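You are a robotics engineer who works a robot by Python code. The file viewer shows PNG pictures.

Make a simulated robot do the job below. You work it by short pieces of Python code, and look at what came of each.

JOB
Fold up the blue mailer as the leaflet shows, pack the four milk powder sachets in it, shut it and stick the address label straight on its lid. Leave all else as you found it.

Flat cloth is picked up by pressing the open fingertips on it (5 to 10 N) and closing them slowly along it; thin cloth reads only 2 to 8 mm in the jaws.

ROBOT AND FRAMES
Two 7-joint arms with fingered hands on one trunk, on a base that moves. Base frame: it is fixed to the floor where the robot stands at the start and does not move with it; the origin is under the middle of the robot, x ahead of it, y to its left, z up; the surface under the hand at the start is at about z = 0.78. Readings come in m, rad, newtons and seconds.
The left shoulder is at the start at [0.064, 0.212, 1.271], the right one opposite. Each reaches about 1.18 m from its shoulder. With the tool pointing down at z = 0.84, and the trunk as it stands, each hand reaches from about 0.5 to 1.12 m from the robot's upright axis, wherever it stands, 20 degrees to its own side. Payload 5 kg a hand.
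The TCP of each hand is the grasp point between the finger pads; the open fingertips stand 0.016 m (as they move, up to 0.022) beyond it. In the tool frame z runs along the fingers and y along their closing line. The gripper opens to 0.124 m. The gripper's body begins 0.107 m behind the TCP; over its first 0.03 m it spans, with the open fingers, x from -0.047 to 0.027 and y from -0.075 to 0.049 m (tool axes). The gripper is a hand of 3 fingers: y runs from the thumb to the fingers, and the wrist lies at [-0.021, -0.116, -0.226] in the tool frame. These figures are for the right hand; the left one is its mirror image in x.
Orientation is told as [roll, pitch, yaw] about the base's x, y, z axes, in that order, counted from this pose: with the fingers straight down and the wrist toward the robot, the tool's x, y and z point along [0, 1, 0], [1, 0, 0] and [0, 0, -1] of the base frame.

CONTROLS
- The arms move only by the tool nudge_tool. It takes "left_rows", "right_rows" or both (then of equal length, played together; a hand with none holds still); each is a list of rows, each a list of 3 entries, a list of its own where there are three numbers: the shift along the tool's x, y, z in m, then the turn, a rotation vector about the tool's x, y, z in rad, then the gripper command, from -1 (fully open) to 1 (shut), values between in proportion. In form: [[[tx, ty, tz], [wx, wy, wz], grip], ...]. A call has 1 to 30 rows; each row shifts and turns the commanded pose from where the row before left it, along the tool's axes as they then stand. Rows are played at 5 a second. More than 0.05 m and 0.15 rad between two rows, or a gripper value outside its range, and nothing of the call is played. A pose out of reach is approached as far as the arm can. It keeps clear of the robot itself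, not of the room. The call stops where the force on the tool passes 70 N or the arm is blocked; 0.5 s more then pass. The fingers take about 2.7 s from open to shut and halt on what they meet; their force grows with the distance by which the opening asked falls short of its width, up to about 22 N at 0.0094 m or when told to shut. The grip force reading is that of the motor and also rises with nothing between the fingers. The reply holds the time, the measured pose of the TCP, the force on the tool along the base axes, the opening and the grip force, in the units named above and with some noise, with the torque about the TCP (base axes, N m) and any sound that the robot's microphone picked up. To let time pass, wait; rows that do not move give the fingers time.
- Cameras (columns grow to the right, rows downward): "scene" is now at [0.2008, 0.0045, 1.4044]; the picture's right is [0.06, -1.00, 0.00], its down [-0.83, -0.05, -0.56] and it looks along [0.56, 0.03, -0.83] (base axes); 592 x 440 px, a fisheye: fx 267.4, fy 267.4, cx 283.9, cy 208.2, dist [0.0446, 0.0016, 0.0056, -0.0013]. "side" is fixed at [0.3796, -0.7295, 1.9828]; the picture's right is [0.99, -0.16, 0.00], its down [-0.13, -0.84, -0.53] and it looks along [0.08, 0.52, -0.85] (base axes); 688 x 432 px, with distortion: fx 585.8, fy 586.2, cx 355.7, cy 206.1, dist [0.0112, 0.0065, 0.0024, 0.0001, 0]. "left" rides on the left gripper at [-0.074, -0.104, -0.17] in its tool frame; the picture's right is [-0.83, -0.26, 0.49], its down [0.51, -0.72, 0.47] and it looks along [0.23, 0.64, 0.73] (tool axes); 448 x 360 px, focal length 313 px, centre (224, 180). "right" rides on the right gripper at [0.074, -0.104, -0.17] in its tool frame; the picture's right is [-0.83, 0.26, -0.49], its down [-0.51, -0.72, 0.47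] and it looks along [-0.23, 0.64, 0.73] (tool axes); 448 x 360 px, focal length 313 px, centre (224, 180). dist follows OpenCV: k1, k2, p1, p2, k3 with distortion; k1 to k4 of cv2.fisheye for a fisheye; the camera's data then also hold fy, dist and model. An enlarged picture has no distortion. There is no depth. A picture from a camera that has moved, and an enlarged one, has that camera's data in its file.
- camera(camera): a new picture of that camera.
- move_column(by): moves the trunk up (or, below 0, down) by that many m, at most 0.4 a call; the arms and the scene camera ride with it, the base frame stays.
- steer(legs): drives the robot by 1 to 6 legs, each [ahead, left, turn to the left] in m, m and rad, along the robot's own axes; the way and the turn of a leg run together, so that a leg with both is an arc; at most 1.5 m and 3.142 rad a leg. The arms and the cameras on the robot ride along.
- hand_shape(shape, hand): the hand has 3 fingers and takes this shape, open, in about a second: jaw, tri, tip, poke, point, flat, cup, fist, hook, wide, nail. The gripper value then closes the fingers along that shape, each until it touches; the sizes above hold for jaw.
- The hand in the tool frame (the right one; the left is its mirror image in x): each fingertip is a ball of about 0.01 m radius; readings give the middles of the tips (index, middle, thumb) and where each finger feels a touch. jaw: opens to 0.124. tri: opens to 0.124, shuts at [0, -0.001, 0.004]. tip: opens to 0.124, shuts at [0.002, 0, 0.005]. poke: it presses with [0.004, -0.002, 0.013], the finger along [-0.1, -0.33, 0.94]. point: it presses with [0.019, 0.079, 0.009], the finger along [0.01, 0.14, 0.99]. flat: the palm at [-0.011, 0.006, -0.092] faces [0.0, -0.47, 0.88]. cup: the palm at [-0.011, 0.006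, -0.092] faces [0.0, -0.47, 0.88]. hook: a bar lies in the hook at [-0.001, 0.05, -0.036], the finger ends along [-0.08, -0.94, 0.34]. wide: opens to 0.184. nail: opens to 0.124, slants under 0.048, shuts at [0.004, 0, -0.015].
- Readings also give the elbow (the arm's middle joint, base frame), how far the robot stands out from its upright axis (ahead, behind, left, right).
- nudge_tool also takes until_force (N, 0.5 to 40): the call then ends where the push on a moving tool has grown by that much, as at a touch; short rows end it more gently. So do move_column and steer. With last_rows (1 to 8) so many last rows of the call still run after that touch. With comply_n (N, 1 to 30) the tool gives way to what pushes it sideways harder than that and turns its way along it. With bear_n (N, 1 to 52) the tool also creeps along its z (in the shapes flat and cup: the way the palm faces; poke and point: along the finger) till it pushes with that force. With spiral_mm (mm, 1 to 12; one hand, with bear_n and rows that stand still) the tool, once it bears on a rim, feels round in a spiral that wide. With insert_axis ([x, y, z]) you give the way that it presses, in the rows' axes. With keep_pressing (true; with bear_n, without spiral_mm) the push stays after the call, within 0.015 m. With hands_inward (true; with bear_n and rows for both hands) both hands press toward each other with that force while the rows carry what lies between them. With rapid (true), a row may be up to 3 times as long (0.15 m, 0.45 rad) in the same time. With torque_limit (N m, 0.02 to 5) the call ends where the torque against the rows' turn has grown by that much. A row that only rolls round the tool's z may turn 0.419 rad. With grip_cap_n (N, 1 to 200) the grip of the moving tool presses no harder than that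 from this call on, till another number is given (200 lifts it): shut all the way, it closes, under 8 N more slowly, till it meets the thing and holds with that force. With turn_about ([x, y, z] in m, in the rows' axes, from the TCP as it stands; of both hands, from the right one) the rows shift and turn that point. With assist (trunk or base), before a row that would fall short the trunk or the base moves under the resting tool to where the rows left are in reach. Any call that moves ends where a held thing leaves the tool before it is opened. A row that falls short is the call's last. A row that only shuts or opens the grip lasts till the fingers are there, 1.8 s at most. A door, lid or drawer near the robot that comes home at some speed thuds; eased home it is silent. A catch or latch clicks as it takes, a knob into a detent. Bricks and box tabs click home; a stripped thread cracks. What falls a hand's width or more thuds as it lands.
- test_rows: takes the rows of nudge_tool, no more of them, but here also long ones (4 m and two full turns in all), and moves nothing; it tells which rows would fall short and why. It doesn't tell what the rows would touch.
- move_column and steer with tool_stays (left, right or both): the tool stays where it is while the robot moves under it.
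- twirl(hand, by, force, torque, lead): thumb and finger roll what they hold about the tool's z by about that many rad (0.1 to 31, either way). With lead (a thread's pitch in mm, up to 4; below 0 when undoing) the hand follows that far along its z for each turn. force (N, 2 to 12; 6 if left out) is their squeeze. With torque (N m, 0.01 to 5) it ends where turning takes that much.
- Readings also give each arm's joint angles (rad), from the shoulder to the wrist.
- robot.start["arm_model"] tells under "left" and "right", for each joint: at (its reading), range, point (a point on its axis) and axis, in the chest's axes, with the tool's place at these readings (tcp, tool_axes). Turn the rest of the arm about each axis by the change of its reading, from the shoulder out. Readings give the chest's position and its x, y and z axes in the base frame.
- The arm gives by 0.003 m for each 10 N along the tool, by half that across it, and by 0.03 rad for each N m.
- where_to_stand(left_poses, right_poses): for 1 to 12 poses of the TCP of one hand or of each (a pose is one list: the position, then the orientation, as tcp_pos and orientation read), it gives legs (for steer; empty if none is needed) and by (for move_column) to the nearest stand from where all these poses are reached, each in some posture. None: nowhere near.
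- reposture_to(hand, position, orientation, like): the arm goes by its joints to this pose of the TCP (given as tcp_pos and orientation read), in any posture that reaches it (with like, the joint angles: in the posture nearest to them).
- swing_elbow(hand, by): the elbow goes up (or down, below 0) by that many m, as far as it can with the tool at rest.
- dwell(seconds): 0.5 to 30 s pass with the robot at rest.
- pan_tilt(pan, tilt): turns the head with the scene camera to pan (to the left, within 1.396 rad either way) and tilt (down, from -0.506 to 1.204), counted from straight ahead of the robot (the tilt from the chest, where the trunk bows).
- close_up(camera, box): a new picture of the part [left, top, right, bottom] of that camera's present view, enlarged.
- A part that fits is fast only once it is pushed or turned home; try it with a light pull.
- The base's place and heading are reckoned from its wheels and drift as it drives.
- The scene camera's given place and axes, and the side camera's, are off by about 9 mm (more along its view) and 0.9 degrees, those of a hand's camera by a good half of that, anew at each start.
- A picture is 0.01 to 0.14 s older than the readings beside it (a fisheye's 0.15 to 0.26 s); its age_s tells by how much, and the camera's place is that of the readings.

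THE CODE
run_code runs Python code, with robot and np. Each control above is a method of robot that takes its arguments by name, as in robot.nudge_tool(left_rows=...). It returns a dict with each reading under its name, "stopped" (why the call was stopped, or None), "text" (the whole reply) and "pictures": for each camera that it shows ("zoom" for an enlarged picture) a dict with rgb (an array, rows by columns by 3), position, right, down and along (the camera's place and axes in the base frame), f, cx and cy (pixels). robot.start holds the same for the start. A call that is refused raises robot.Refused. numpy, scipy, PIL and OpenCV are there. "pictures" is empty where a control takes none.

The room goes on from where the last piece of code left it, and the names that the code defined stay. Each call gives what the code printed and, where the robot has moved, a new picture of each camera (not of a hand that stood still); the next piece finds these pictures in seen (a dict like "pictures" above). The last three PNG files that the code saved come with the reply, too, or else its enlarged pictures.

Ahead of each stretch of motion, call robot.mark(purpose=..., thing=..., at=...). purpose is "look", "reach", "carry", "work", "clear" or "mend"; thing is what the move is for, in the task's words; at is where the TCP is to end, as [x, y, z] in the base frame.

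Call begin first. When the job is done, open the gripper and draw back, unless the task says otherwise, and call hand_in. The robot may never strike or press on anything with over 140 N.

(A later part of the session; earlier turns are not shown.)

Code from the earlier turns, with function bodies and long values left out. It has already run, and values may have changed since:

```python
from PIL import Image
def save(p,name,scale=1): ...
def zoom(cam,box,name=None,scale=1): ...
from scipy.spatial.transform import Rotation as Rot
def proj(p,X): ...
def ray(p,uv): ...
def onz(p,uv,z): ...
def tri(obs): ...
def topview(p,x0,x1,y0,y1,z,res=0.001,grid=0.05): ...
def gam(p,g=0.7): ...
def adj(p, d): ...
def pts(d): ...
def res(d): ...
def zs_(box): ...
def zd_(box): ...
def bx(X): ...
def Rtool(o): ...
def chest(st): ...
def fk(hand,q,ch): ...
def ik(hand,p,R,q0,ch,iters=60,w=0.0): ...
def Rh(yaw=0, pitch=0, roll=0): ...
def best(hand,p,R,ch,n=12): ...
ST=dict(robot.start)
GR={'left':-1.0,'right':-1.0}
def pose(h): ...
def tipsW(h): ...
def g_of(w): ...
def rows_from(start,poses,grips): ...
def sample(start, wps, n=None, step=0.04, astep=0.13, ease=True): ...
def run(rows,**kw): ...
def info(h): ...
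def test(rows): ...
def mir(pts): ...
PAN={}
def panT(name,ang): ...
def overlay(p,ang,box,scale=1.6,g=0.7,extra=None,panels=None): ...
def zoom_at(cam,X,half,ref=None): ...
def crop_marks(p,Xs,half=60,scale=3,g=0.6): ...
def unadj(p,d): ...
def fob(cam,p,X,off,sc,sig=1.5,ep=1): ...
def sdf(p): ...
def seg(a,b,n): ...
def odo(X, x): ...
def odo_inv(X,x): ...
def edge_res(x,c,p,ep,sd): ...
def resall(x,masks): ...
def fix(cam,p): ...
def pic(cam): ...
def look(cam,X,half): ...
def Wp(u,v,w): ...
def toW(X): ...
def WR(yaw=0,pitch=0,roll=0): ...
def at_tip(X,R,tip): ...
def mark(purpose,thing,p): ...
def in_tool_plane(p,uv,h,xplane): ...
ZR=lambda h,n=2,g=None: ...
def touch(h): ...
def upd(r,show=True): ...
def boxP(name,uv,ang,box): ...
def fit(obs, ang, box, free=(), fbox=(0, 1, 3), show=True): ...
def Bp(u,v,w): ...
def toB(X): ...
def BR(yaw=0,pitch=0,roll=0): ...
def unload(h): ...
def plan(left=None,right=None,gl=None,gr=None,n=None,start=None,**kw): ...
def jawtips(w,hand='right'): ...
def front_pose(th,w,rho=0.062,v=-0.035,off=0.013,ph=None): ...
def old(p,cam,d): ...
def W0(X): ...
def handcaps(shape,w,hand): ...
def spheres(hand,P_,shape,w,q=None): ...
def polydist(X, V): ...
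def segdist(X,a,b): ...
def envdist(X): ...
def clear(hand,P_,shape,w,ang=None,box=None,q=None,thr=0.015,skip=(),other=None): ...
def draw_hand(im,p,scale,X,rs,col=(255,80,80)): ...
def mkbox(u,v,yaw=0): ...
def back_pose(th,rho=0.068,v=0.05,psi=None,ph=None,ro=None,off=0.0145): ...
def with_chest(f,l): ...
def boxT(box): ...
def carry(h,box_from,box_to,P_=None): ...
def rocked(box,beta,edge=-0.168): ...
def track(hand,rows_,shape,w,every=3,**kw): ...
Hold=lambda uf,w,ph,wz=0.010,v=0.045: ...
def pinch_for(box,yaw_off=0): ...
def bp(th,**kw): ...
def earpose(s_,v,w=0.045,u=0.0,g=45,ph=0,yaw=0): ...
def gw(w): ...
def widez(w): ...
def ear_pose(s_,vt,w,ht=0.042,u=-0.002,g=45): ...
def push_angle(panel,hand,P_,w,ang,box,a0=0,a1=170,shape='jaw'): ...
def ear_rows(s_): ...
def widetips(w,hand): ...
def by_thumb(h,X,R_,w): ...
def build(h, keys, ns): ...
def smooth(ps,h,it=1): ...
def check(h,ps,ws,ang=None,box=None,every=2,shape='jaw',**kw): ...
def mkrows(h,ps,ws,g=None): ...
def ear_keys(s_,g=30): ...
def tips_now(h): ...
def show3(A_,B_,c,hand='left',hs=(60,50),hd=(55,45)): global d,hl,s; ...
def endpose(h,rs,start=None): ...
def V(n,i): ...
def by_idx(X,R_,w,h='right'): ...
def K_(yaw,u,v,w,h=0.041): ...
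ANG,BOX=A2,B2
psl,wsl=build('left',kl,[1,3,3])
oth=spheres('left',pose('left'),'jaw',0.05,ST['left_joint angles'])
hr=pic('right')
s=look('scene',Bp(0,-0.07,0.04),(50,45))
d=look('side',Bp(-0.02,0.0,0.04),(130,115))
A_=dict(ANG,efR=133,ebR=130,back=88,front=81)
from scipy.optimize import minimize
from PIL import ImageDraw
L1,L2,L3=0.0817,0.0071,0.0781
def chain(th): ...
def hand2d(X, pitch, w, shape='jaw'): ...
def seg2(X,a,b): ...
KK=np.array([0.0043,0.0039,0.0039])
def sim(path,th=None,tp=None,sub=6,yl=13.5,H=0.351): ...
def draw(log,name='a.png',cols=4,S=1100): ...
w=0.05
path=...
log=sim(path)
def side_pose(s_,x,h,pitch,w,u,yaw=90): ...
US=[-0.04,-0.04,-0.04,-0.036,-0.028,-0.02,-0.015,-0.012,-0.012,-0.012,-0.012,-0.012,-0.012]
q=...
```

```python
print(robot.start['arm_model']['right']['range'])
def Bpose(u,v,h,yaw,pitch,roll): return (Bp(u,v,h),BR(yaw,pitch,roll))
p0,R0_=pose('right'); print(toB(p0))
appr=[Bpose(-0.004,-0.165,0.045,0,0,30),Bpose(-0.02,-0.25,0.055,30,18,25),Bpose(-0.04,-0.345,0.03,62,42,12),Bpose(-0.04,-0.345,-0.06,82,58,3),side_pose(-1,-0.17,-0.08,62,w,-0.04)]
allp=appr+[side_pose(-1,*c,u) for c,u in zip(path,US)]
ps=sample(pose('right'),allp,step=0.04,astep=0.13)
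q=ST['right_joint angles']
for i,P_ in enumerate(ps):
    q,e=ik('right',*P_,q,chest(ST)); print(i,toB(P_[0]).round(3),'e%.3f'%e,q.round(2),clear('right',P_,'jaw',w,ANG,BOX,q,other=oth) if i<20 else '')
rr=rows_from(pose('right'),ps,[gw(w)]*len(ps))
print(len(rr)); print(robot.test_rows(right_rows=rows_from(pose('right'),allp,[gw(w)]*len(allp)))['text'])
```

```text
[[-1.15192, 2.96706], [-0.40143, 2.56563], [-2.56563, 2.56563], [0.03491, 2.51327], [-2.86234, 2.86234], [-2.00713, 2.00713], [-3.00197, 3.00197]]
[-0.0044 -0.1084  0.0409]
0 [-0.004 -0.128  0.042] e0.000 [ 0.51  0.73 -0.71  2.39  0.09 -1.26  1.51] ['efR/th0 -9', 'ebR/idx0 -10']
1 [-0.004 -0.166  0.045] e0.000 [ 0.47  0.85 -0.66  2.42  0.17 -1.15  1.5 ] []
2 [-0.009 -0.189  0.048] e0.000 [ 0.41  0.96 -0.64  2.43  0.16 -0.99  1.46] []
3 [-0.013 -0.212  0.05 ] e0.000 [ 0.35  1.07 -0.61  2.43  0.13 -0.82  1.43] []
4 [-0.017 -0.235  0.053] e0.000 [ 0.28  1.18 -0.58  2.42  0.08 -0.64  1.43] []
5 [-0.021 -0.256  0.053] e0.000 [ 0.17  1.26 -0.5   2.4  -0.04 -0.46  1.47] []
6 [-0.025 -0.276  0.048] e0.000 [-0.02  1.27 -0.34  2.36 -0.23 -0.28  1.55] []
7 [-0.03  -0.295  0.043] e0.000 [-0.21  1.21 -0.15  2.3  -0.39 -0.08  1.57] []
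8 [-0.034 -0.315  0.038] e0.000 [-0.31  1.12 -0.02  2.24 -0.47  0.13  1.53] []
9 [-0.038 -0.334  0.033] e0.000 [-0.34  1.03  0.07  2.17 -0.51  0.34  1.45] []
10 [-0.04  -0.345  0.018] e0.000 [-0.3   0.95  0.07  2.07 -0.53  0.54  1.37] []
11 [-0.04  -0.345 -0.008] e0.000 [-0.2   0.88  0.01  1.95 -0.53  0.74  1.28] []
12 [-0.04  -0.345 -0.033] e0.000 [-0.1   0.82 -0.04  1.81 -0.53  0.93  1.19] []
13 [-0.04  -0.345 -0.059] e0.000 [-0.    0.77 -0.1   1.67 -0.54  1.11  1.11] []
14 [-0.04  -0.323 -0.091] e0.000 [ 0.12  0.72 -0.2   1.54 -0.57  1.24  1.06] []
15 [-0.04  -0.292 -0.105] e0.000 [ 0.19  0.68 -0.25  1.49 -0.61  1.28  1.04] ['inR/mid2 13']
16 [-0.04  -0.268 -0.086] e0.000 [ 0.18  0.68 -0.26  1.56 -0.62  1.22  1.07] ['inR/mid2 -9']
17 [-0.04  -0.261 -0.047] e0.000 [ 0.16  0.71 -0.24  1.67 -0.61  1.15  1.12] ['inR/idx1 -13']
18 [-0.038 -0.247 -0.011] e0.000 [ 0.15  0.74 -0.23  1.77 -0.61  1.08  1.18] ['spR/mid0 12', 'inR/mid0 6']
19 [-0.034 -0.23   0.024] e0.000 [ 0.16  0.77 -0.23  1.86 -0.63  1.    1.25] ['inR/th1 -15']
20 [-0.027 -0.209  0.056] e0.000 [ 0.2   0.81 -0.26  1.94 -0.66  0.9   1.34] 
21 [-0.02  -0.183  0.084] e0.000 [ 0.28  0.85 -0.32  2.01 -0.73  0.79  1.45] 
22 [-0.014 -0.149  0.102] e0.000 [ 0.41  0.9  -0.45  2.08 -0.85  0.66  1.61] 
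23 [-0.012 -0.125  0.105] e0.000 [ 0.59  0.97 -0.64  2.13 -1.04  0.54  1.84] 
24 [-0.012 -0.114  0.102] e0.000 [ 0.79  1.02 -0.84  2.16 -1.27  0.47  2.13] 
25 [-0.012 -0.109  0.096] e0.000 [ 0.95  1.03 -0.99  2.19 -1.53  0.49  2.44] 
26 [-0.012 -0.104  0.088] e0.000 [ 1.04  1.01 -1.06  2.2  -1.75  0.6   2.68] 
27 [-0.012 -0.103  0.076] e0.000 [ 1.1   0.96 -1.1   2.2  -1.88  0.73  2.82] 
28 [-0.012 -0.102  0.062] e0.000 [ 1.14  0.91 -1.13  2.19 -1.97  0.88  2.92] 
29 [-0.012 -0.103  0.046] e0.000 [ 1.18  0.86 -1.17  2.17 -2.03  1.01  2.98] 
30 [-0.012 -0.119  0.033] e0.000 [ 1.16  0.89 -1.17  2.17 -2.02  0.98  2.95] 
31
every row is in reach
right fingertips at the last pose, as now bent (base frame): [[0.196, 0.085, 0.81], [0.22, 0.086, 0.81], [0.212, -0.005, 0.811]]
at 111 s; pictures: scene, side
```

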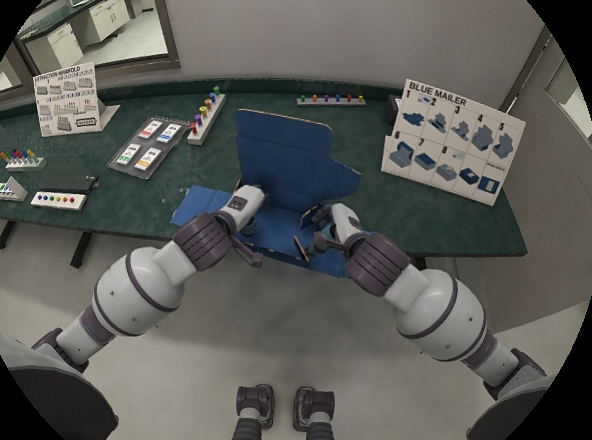

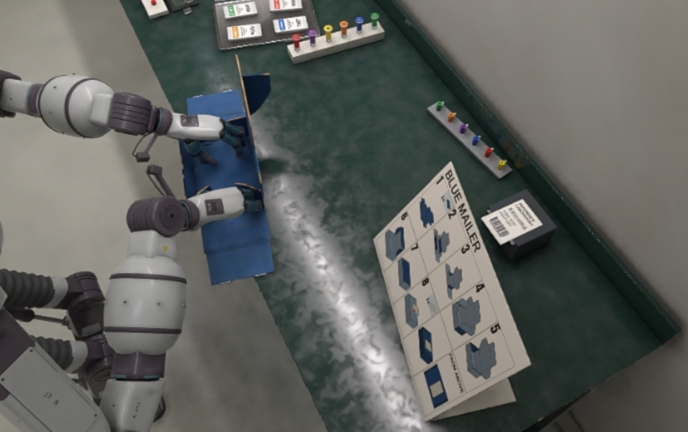

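```python
appr=[Bpose(-0.004,-0.165,0.045,0,0,30),Bpose(-0.02,-0.25,0.056,28,17,25),Bpose(-0.04,-0.345,0.035,60,41,12),Bpose(-0.043,-0.348,-0.06,80,57,4),side_pose(-1,-0.17,-0.082,62,w,-0.042,88),side_pose(-1,-0.13,-0.074,62,w,-0.04,88)]
ps=smooth(sample(pose('right'),appr,step=0.04,astep=0.13),'right')
ws=[0.074]*3+[0.05]*(len(ps)-3)
check('right',ps,ws,ANG,BOX,every=1,other=oth)
rows={'right_rows':mkrows('right',ps,ws)}
t_=robot.test_rows(**rows)['text']; print(t_[:30])
if t_.startswith('every row'):
    mark('reach','blue mailer: right side wall',ps[-1][0])
    r=run(rows)
    print(toB(tipsW('right')),touch('right')); info('left')
```

```text
right 0 e0.000  ['efR/th0 -5', 'ebR/idx0 -9']
   right 15 e0.000  ['inR/mid2 10']
   right 16 e0.000 [ 0.17  0.64 -0.23  1.53 -0.64  1.23  1.06] ['inR/mid2 7']
  max step 0.032 0.126 17
every row is in reach
right fi
t=115.5 stopped: None []
  right p [ 0.1954 -0.1165  0.6802] o [  0.1 -61.8  93.6] F [0.2, 0.3, 0.3] T [0.0, -0.04, -0.03] w 0.0503 gf 0.0 elb [-0.1173, -0.5457, 0.8873] q [0.162, 0.634, -0.215, 1.534, -0.648, 1.23, 1.066]
[[-0.0473 -0.2522 -0.0734]
 [-0.0233 -0.2535 -0.0721]
 [-0.0408 -0.2879 -0.1341]] None
  left p [0.2101 0.205  0.8104] o [  0.5 -17.5   5.5] F [1.6, 4.5, 15.3] T [-0.03, 0.49, -0.12] w 0.0501 gf 0.2 elb [-0.3429, 0.4241, 0.8915] q [0.49, 0.682, -0.628, 2.302, 0.016, -1.108, 0.717]
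at 115 s; pictures: scene, right, side
```

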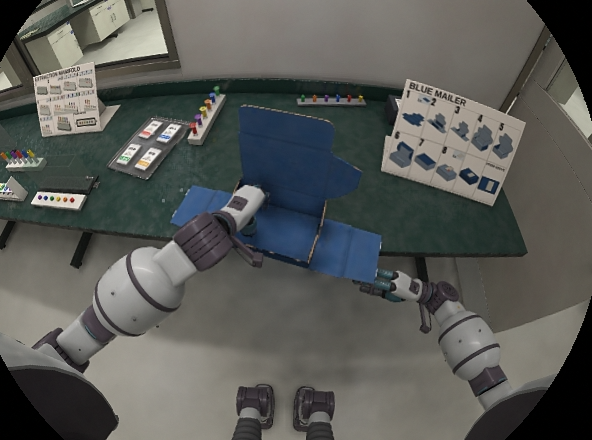

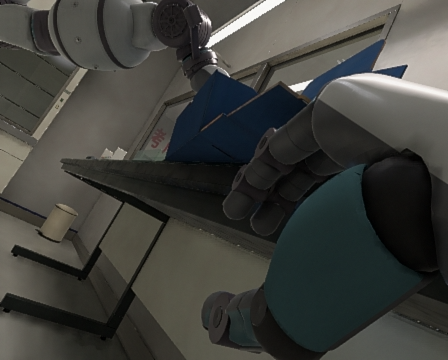

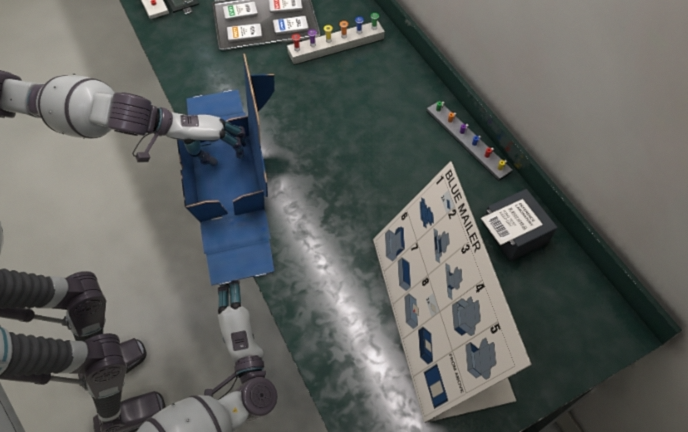

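```python
hl=pic('left'); s=look('scene',Bp(0,-0.12,0.04),(65,55)); d=look('side',Bp(-0.02,-0.04,0.04),(120,105))
A_=dict(ANG,back=85)
save(overlay(hl,A_,BOX,2),'a.png'); save(overlay(s,A_,BOX),'b.png'); save(overlay(d,A_,BOX),'c.png')
```

```text
at 115 s; pictures: a.png, b.png, c.png
```

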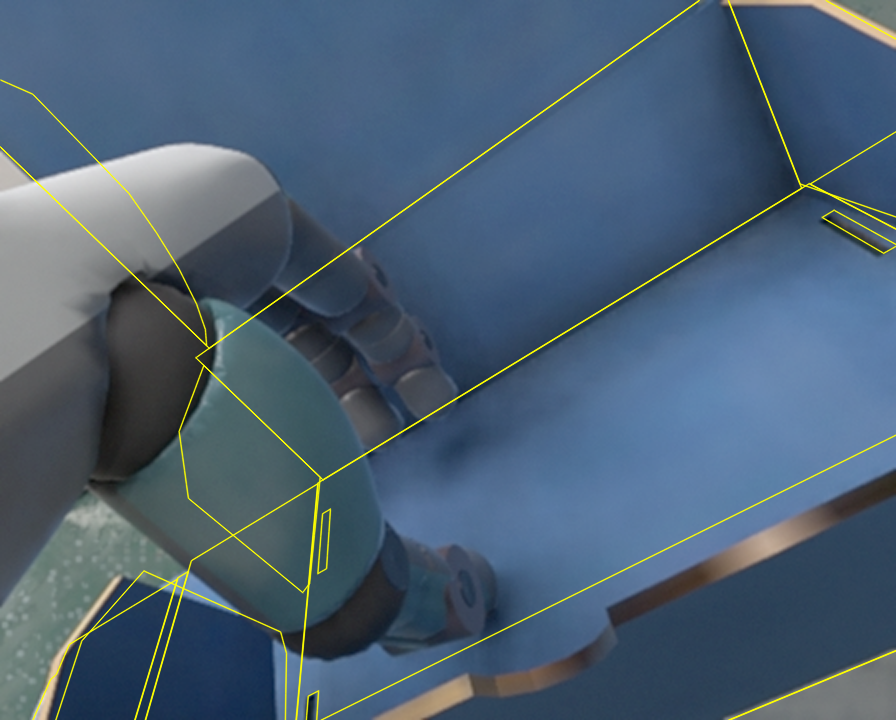

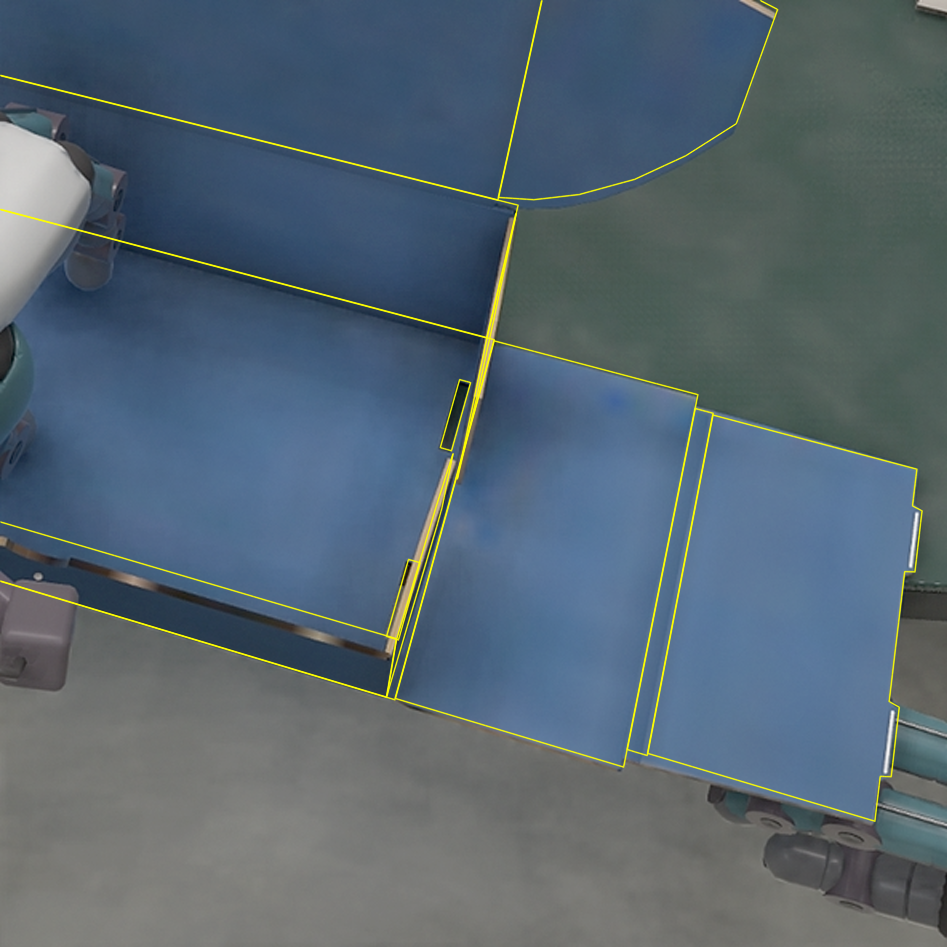

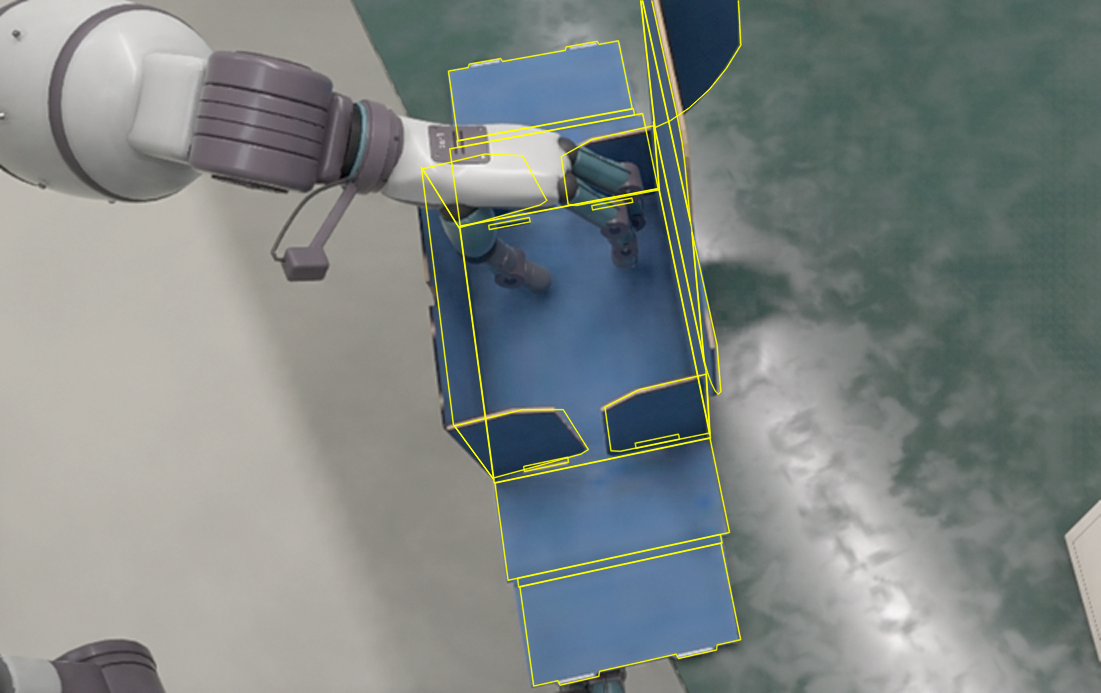

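```python
ANG.update(front=77,back=86)
path=[(-0.125,-0.04,62,w),(-0.113,0.0,62,w),(-0.095,0.04,61,w),(-0.07,0.078,59,w),(-0.04,0.108,56,w),(-0.008,0.125,52,w),(0.02,0.127,46,w),(0.04,0.117,35,w),(0.05,0.096,23,w),(0.053,0.068,12,w),(0.053,0.042,5,w)]
US=[-0.04,-0.04,-0.036,-0.028,-0.02,-0.015,-0.012,-0.012,-0.012,-0.012,-0.012]
ps=sample(pose('right'),[side_pose(-1,*c,u,89) for c,u in zip(path,US)],step=0.024,astep=0.09)
ws=[0.05]*len(ps)
check('right',ps,ws,ANG,BOX,every=3,other=oth,skip=('outR','spR','inR'))
rows={'right_rows':mkrows('right',ps,ws)}
t_=robot.test_rows(**rows)['text']; print(t_[:30])
if t_.startswith('every row'):
    mark('work','blue mailer: roll the right side wall over the ears',ps[-1][0])
    r=run(rows)
    print(toB(tipsW('right')),[None if t is None else toB(Wp(*t)).round(3) for t in (touch('right') or [])]); info('left')
```

```text
right 12 e0.000  ['efR/th0 15']
   right 15 e0.000  ['efR/th0 6']
   right 18 e0.000  ['efR/th0 4', 'ebR/th0 14']
   right 20 e0.000 [ 1.05  0.87 -1.05  2.18 -2.02  0.95  2.92] ['efR/th0 4', 'ebR/th0 14']
  max step 0.023 0.087 21
every row is in reach
right fi
t=120.2 stopped: None []
  right p [0.2054 0.0619 0.8431] o [-1.1 -7.6 95. ] F [-0.2, 6.3, 30.5] T [1.2, -0.16, 0.07] w 0.0542 gf 0.0 elb [0.1555, -0.5134, 1.0066] q [1.014, 0.859, -0.983, 2.199, -2.023, 0.953, 2.899]
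[[-0.0196 -0.0614  0.0626]
 [ 0.0054 -0.058   0.0636]
 [-0.0126 -0.1326  0.0542]] [array([-0.021, -0.061,  0.053]), array([ 0.005, -0.059,  0.052]), None]
  left p [0.2104 0.2057 0.8105] o [  0.5 -17.6   5.6] F [1.6, 2.7, 15.1] T [-0.01, 0.46, -0.11] w 0.0496 gf 0.2 elb [-0.3437, 0.4227, 0.8896] q [0.49, 0.681, -0.627, 2.304, 0.012, -1.108, 0.717]
at 120 s; pictures: scene, right, side
```

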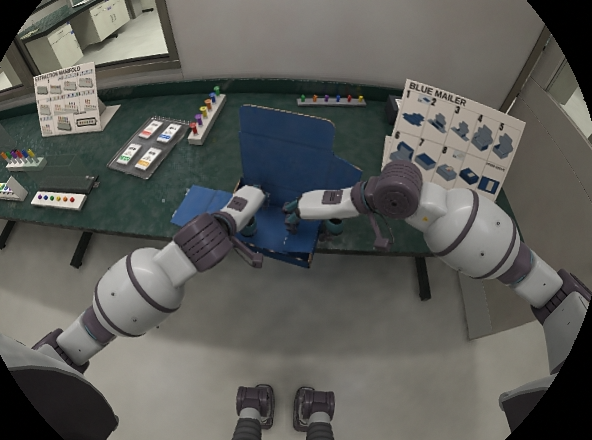

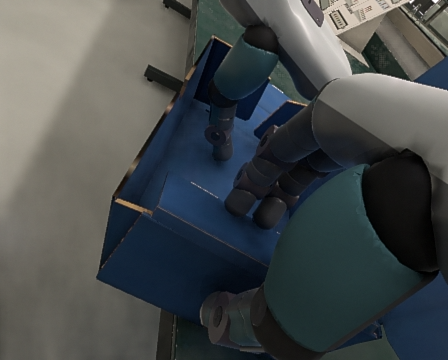

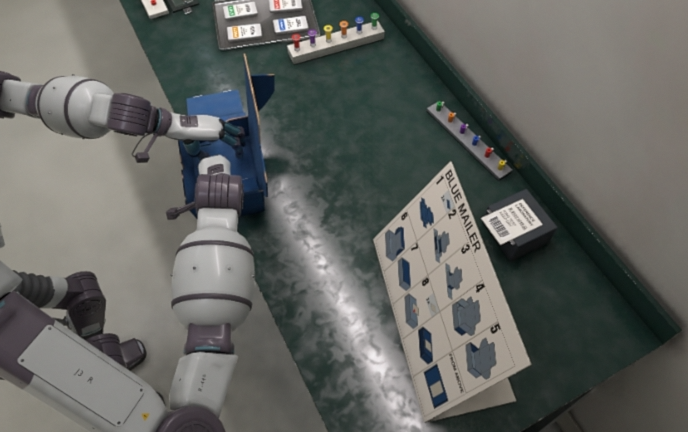

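```python
hr=pic('right'); hl=pic('left'); s=look('scene',Bp(0,-0.09,0.05),(45,40)); d=look('side',Bp(0,-0.06,0.06),(55,50))
z=fix('right',zoom('right',[80,130,320,360]))
save(gam(z,0.55),'a.png',1.6); save(gam(s,0.6),'b.png',1.6); save(gam(hl,0.6),'c.png',2)
```

```text
at 120 s; pictures: a.png, b.png, c.png
```

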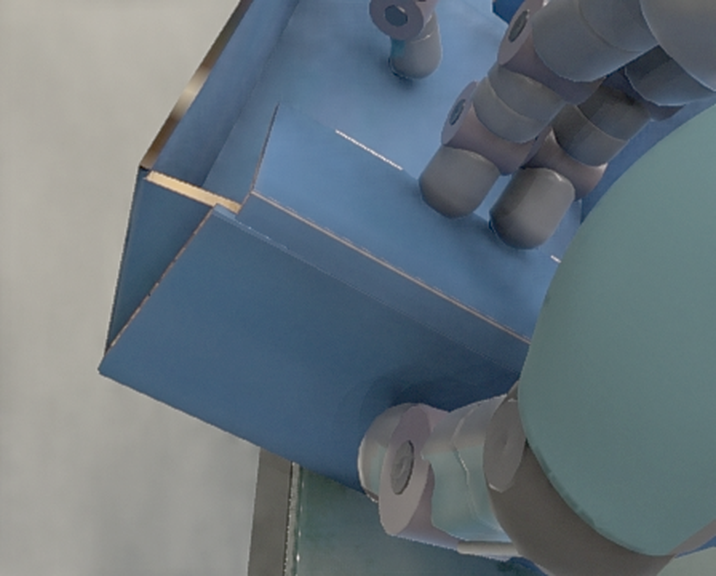

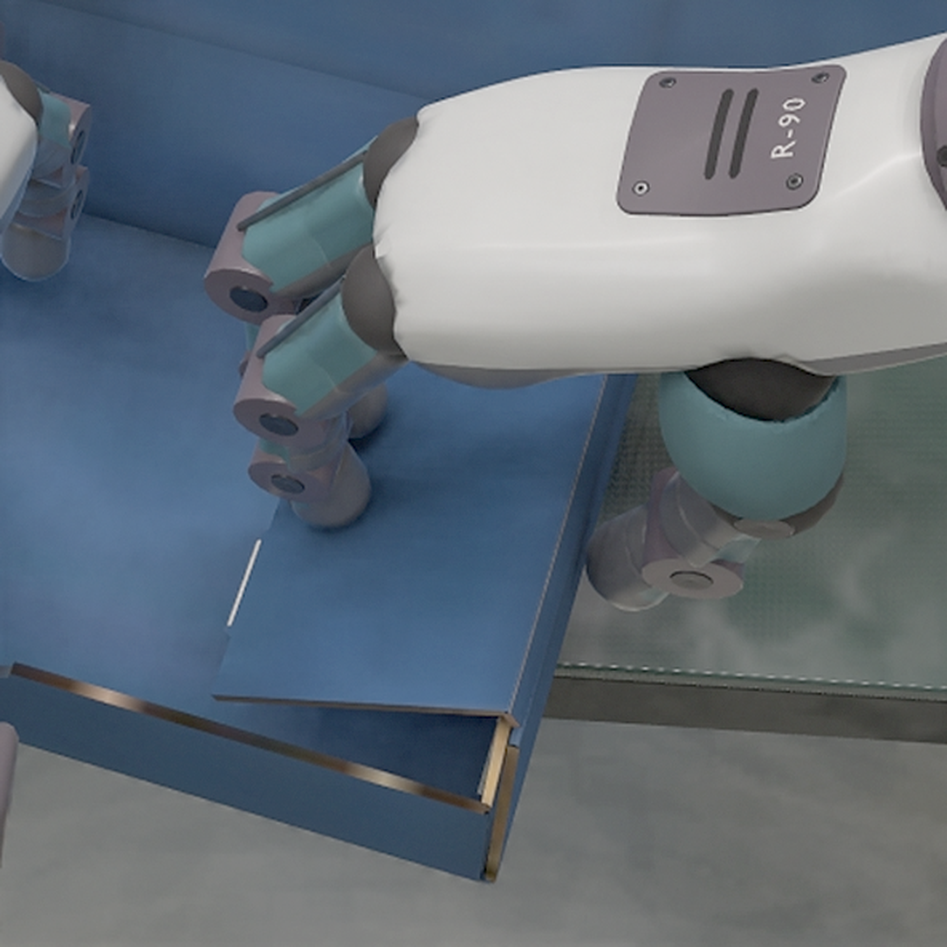

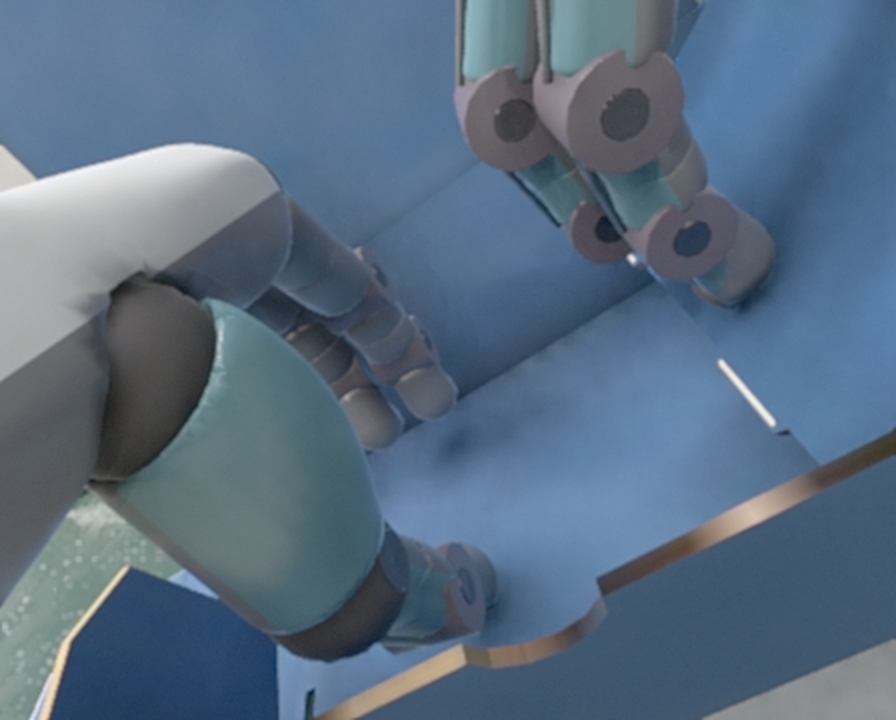

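```python
obs=[(s,1.6,'inR',V('inR',1),(214,696)),(s,1.6,'inR',V('inR',0),(503,717)),(s,1.6,'outR',V('outR',1),(509,747)),(s,1.6,'outR',V('outR',0),(488,880)),(s,1.6,'efR',V('efR',5),(481,800)),(s,1.6,'inR',V('inR',3),(230,625)),(s,1.6,'inR',V('inR',4),(259,541)),
 (z,1.6,'inR',V('inR',1),(278,106)),(z,1.6,'inR',V('inR',0),(251,196)),(z,1.6,'outR',V('outR',1),(216,206)),(z,1.6,'outR',V('outR',0),(101,370)),(z,1.6,'efR',V('efR',5),(150,173)),
 (hl,2,'inR',V('inR',3),(774,428)),(hl,2,'inR',V('inR',4),(720,360))]
A2,B2=fit(obs,dict(ANG,outR=92,spR=60,inR=60),BOX,free=('outR','spR','inR','front'))
pn=['outR','spR','inR','efR','front','ebR']
save(overlay(z,A2,B2,panels=pn,g=0.55),'a.png'); save(overlay(s,A2,B2,panels=pn),'b.png'); save(overlay(d,A2,B2,panels=pn),'c.png')
for n in pn: print(n,toB(boxP(n,PAN[n][3],A2,B2))[:6].round(4).tolist())
```

```text
res [[-3, -5], [2, -2], [16, 4], [2, 9], [6, 6], [-5, 1], [4, -7], [10, -2], [8, 4], [2, -7], [0, -17], [11, -6], [4, 7], [3, 2]]
box W [-0.1178  0.0479  0.002 ] yaw -17.1 [] {'front': 81.2, 'back': 86.0, 'efL': 90.4, 'efR': 89.0, 'lid': 1.1, 'duL': -80.1, 'duR': -1.9, 'ebL': 94.3, 'ebR': 87.0, 'outR': 89.2, 'spR': 109.4, 'inR': 11.3}
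outR [[-0.0801, -0.1207, 0.002], [-0.0802, -0.1218, 0.0837], [0.076, -0.1295, 0.0837], [0.076, -0.1284, 0.002]]
spR [[-0.0737, -0.1221, 0.0837], [-0.0733, -0.1154, 0.0815], [0.0698, -0.1225, 0.0815], [0.0694, -0.1291, 0.0837]]
inR [[-0.0725, -0.1155, 0.0815], [-0.0692, -0.0479, 0.0424], [-0.0529, -0.0487, 0.0424], [-0.0517, -0.0456, 0.0406], [-0.0255, -0.0469, 0.0406], [-0.0247, -0.0501, 0.0424]]
efR [[-0.0808, -0.1176, 0.004], [-0.0161, -0.1219, 0.014], [-0.0101, -0.1223, 0.018], [-0.0187, -0.1219, 0.0735], [-0.045, -0.1202, 0.0823], [-0.0922, -0.117, 0.0778]]
front [[-0.0689, 0.1182, 0.002], [-0.0809, 0.1188, 0.0798], [-0.0925, -0.117, 0.0798], [-0.0805, -0.1176, 0.002]]
ebR [[0.0768, -0.1254, 0.004], [0.0114, -0.1256, 0.0086], [0.0051, -0.1256, 0.0121], [0.009, -0.1258, 0.0681], [0.0345, -0.1258, 0.0791], [0.082, -0.1256, 0.0785]]
at 120 s; pictures: a.png, b.png, c.png
```

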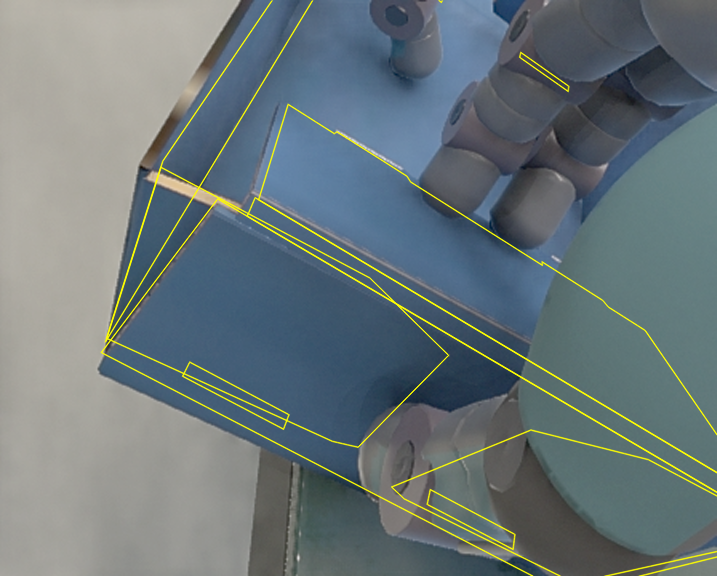

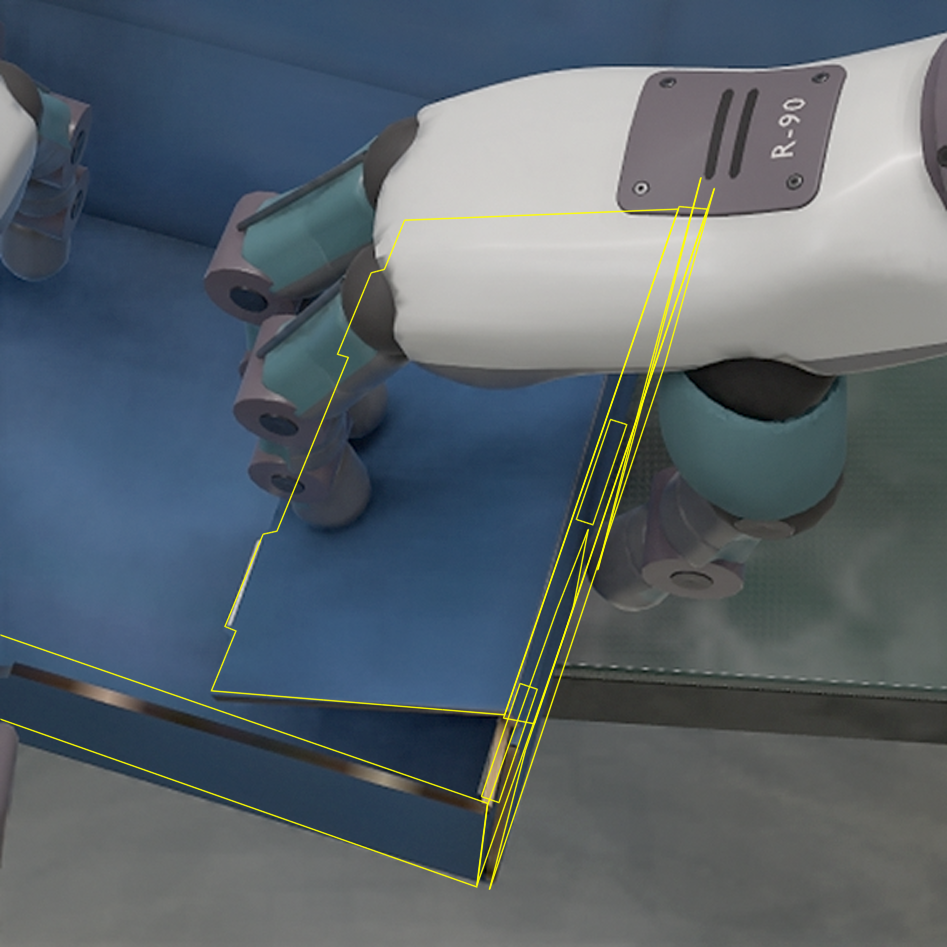

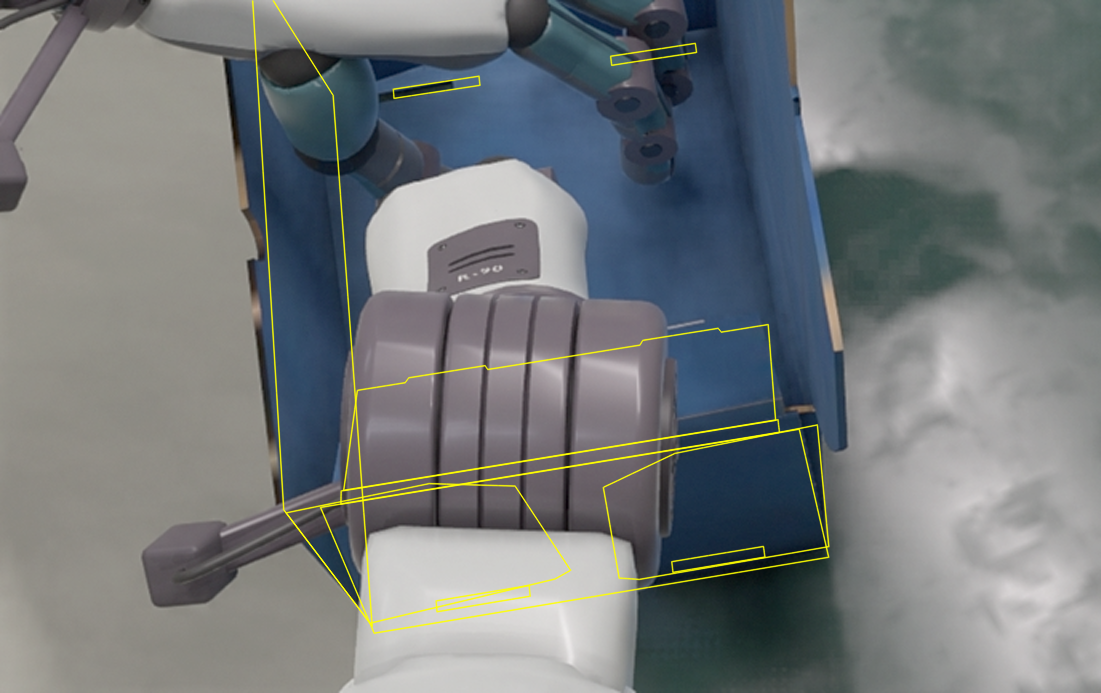

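```python
z=fix('right',zoom('right',[105,175,195,255])); s2=look('scene',Bp(-0.072,-0.116,0.075),(13,13)); d2=look('side',Bp(0.07,-0.112,0.08),(18,14))
save(gam(z,0.55),'a.png',2); save(gam(s2,0.6),'b.png',1.5); save(gam(d2,0.6),'c.png',1.5)
```

```text
at 120 s; pictures: a.png, b.png, c.png
```

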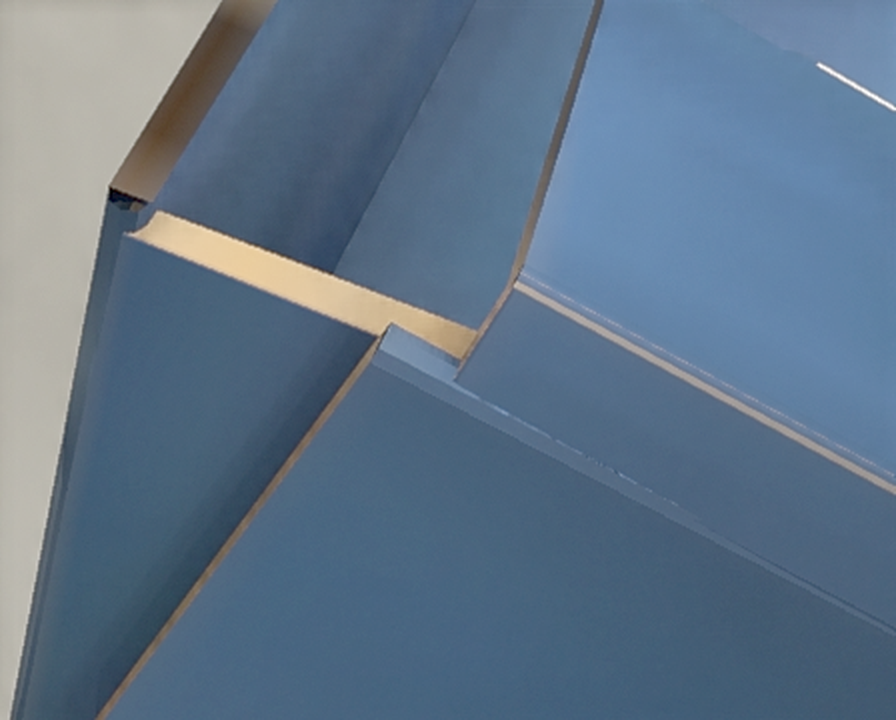

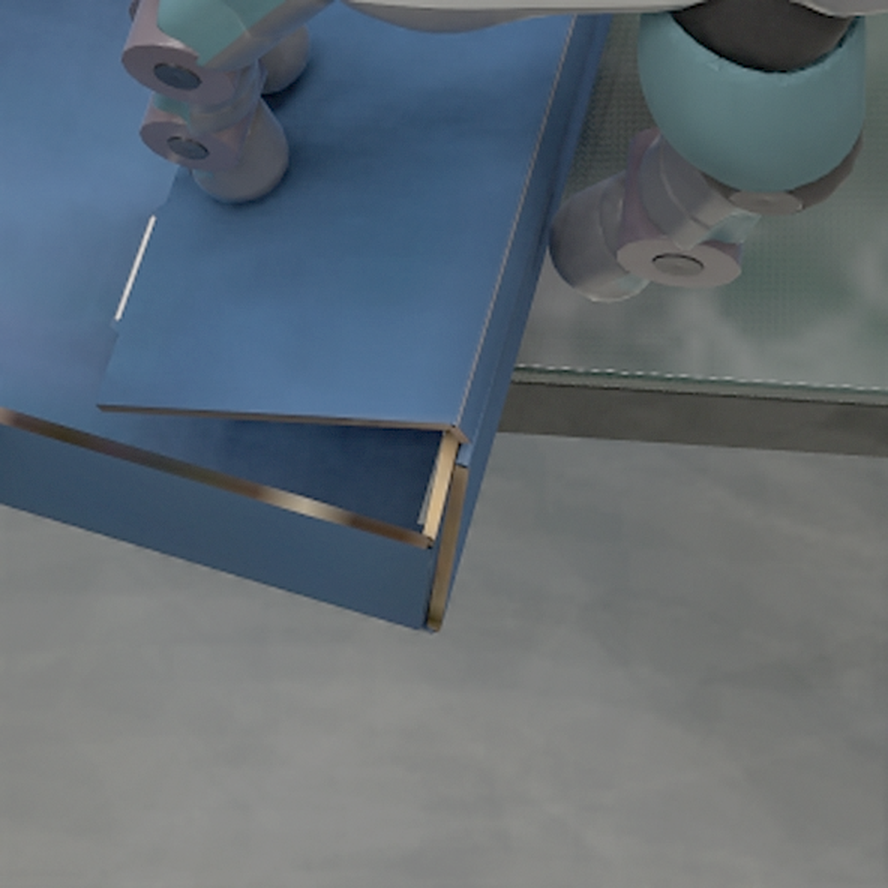

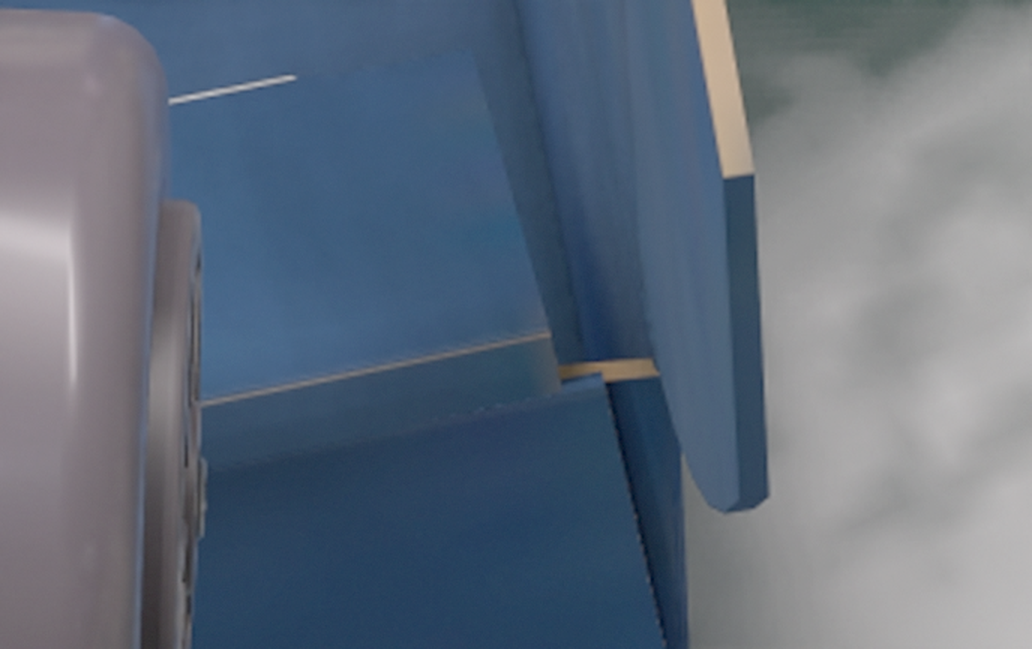

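```python
ANG.update(front=80,outR=90,spR=45,inR=65,efR=93)
CMD={'right':ps[-1],'left':psl[-1]}
def build2(P0,keys,ns):
    out=[]
    for P1,n in zip(keys,ns):
        for i in range(1,n+1):
            f=i/n; out.append((P0[0]+(P1[0]-P0[0])*f,P0[1]@Rot.from_rotvec(f*Rot.from_matrix(P0[1].T@P1[1]).as_rotvec()).as_matrix()))
        P0=P1
    return out
def smooth2(P0,ps,it=1):
    for _ in range(it):
        Q=[P0]+ps; out=[]
        for i in range(1,len(Q)-1):
            a,b,c=Q[i-1],Q[i],Q[i+1]
            rv=0.25*(Rot.from_matrix(b[1].T@a[1]).as_rotvec()+Rot.from_matrix(b[1].T@c[1]).as_rotvec())
            out.append((0.25*a[0]+0.5*b[0]+0.25*c[0],b[1]@Rot.from_rotvec(rv).as_matrix()))
        ps=out+[ps[-1]]
    return ps
def go(left=None,right=None,gl=None,gr=None,test=True,**kw):
    # left/right: lists of poses (same length), from the commanded poses in CMD
    rows={}
    for h,ps_,g in (('left',left,gl),('right',right,gr)):
        if ps_ is None: continue
        g=GR[h] if g is None else g
        rows[h+'_rows']=rows_from(CMD[h],ps_,g if isinstance(g,(list,tuple,np.ndarray)) else [g]*len(ps_))
    if test:
        t_=robot.test_rows(**{k:v[:30] for k,v in rows.items()})['text']
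        if not t_.startswith('every row'): print('NOT RUN',t_); return None
    r=run(rows,**kw)
    for h,ps_ in (('left',left),('right',right)):
        if ps_ is not None: CMD[h]=ps_[-1]
    if r['stopped'] or 'bear_n' in kw or 'comply_n' in kw:
        print('CMD re-synced'); 
        for h in CMD: CMD[h]=pose(h)
    return r
def tch(h): return [None if t is None else toB(Wp(*t)).round(3).tolist() for t in (touch(h) or [])]
pr_=build2(CMD['right'],[side_pose(-1,0.053,0.085,16,w,-0.012,89)]*2,[4,8])
pl_=smooth2(CMD['left'],build2(CMD['left'],[CMD['left'],by_thumb('left',Bp(-0.026,0.043,0.055),BR(0,14,0),0.05),by_thumb('left',Bp(-0.045,0.04,0.112),BR(0,10,0),0.05),by_thumb('left',Bp(-0.118,0.036,0.112),BR(0,8,0),0.05),(Bp(-0.0884,0.035,0.058),BR(0,8,0))],[2,2,2,3,3]))
oth=spheres('right',pr_[-1],'jaw',0.05,ST['right_joint angles'])
check('left',pl_,[0.05]*12,ANG,BOX,every=1,other=oth)
print(len(pl_),len(pr_))
```

```text
left 0 e0.000  ['table/th0 -3', 'base/th0 -6', 'front/th2 11', 'back/mid2 12', 'lid/mid2 12']
   left 1 e0.000  ['table/th0 3', 'base/th0 0', 'front/th2 13', 'back/mid2 13', 'lid/mid2 12']
   left 2 e0.000  ['lid/mid2 12']
   left 3 e0.000  ['lid/mid2 14']
   left 7 e0.018 [ 0.65  0.73 -0.62  2.49  0.29 -1.49  0.73] []
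   left 8 e0.030 [ 0.66  0.77 -0.66  2.49  0.3  -1.47  0.78] []
   left 9 e0.028 [ 0.63  0.8  -0.68  2.49  0.26 -1.43  0.8 ] []
   left 10 e0.018 [ 0.57  0.8  -0.69  2.49  0.2  -1.39  0.81] []
   left 11 e0.007 [ 0.52  0.81 -0.69  2.49  0.14 -1.35  0.81] []
12 12
at 120 s; pictures: none, as the robot has not moved
```

```python
q0=ST['left_joint angles']
for v_ in (0.035,0.07):
  for pit in (-15,-5,8,25):
    for roll in (0,15,-20):
        out=[]
        for P_ in (by_thumb('left',Bp(-0.114,v_,0.1),BR(0,pit,roll),0.05),(Bp(-0.0884,v_,0.058),BR(0,pit,roll))):
            q,e=ik('left',*P_,q0,chest(ST)); out.append('e%.3f q4 %.2f q6 %.2f'%(e,q[3],q[5]))
        print(v_,pit,roll,out)
```

```text
0.035 -15 0 ['e0.000 q4 2.39 q6 -1.86', 'e0.000 q4 2.38 q6 -1.78']
0.035 -15 15 ['e0.000 q4 2.39 q6 -1.97', 'e0.000 q4 2.37 q6 -1.99']
0.035 -15 -20 ['e0.000 q4 2.34 q6 -1.48', 'e0.000 q4 2.32 q6 -1.39']
0.035 -5 0 ['e0.000 q4 2.48 q6 -1.72', 'e0.000 q4 2.45 q6 -1.62']
0.035 -5 15 ['e0.000 q4 2.48 q6 -1.95', 'e0.000 q4 2.45 q6 -1.85']
0.035 -5 -20 ['e0.000 q4 2.42 q6 -1.32', 'e0.000 q4 2.39 q6 -1.22']
0.035 8 0 ['e0.028 q4 2.49 q6 -1.47', 'e0.007 q4 2.49 q6 -1.36']
0.035 8 15 ['e0.027 q4 2.49 q6 -1.73', 'e0.007 q4 2.49 q6 -1.58']
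0.035 8 -20 ['e0.004 q4 2.49 q6 -1.10', 'e0.000 q4 2.45 q6 -1.00']
0.035 25 0 ['e0.048 q4 2.49 q6 -1.00', 'e0.008 q4 2.49 q6 -0.97']
0.035 25 15 ['e0.049 q4 2.49 q6 -1.17', 'e0.010 q4 2.49 q6 -1.14']
0.035 25 -20 ['e0.024 q4 2.49 q6 -0.77', 'e0.000 q4 2.46 q6 -0.73']
0.07 -15 0 ['e0.000 q4 2.38 q6 -1.79', 'e0.000 q4 2.37 q6 -1.71']
0.07 -15 15 ['e0.000 q4 2.39 q6 -1.99', 'e0.000 q4 2.38 q6 -1.95']
0.07 -15 -20 ['e0.000 q4 2.31 q6 -1.41', 'e0.000 q4 2.29 q6 -1.33']
0.07 -5 0 ['e0.000 q4 2.47 q6 -1.64', 'e0.000 q4 2.44 q6 -1.54']
0.07 -5 15 ['e0.000 q4 2.48 q6 -1.88', 'e0.000 q4 2.45 q6 -1.78']
0.07 -5 -20 ['e0.000 q4 2.40 q6 -1.24', 'e0.000 q4 2.37 q6 -1.14']
0.07 8 0 ['e0.023 q4 2.49 q6 -1.38', 'e0.003 q4 2.49 q6 -1.29']
0.07 8 15 ['e0.028 q4 2.49 q6 -1.65', 'e0.008 q4 2.49 q6 -1.52']
0.07 8 -20 ['e0.000 q4 2.48 q6 -1.02', 'e0.000 q4 2.43 q6 -0.92']
0.07 25 0 ['e0.043 q4 2.49 q6 -0.93', 'e0.004 q4 2.49 q6 -0.92']
0.07 25 15 ['e0.050 q4 2.49 q6 -1.10', 'e0.009 q4 2.49 q6 -1.08']
0.07 25 -20 ['e0.014 q4 2.49 q6 -0.71', 'e0.000 q4 2.44 q6 -0.65']
at 120 s; pictures: none, as the robot has not moved
```

```python
Rp=BR(0,3,-20)
pl_=smooth2(CMD['left'],build2(CMD['left'],[CMD['left'],by_thumb('left',Bp(-0.026,0.042,0.055),BR(0,12,-5),0.05),by_thumb('left',Bp(-0.045,0.04,0.112),BR(0,4,-14),0.05),by_thumb('left',Bp(-0.119,0.038,0.112),BR(0,-1,-20),0.05),(Bp(-0.0884,0.036,0.058),Rp)],[2,2,2,3,3]))
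check('left',pl_,[0.05]*12,ANG,BOX,every=1,other=oth)
mark('mend','blue mailer: set the front wall upright to free its ear',pl_[-1][0])
r=go(left=pl_,right=pr_)
print(toB(tipsW('left')),tch('left'),toB(tipsW('right')),tch('right'))
hr=pic('right'); hl=pic('left'); s=look('scene',Bp(-0.02,-0.03,0.05),(60,50))
save(overlay(hr,ANG,BOX,2,g=0.55),'a.png'); save(overlay(s,ANG,BOX),'b.png'); save(overlay(hl,ANG,BOX,2),'c.png')
```

```text
left 0 e0.000  ['table/th0 -3', 'base/th0 -6', 'front/th2 11', 'back/mid2 12', 'lid/mid2 12']
   left 1 e0.000  ['table/th0 3', 'base/th0 0', 'front/th2 13', 'back/mid2 12', 'lid/mid2 12']
   left 2 e0.000  ['back/mid1 14', 'lid/mid2 11']
   left 3 e0.000  ['lid/mid2 11']
   left 11 e0.000 [ 0.36  0.82 -0.4   2.43  0.57 -1.12  0.76] []
t=123.7 stopped: None []
  left p [0.1156 0.1865 0.8385] o [-19.8  -2.5   6.8] F [-0.3, -0.7, 0.5] T [0.02, 0.02, 0.01] w 0.0496 gf 0.0 elb [-0.4041, 0.4586, 0.9347] q [0.358, 0.829, -0.407, 2.436, 0.564, -1.122, 0.768]
  right p [0.2047 0.0573 0.8635] o [ -0.2 -15.9  94.7] F [-0.3, 0.7, 0.7] T [0.04, 0.0, -0.01] w 0.0492 gf 0.2 elb [0.1414, -0.5441, 1.0174] q [0.963, 0.929, -0.93, 2.217, -1.894, 0.794, 2.8]
[[-0.0545  0.0261  0.0571]
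 [-0.0534  0.0499  0.0496]
 [-0.1238  0.0343  0.0521]] [] [[-0.0213 -0.0659  0.0868]
 [ 0.0017 -0.0676  0.0874]
 [-0.0139 -0.1356  0.0695]] [None, [0.004, -0.067, 0.076], None]
at 124 s; pictures: scene, right, left, side, a.png, b.png, c.png
```

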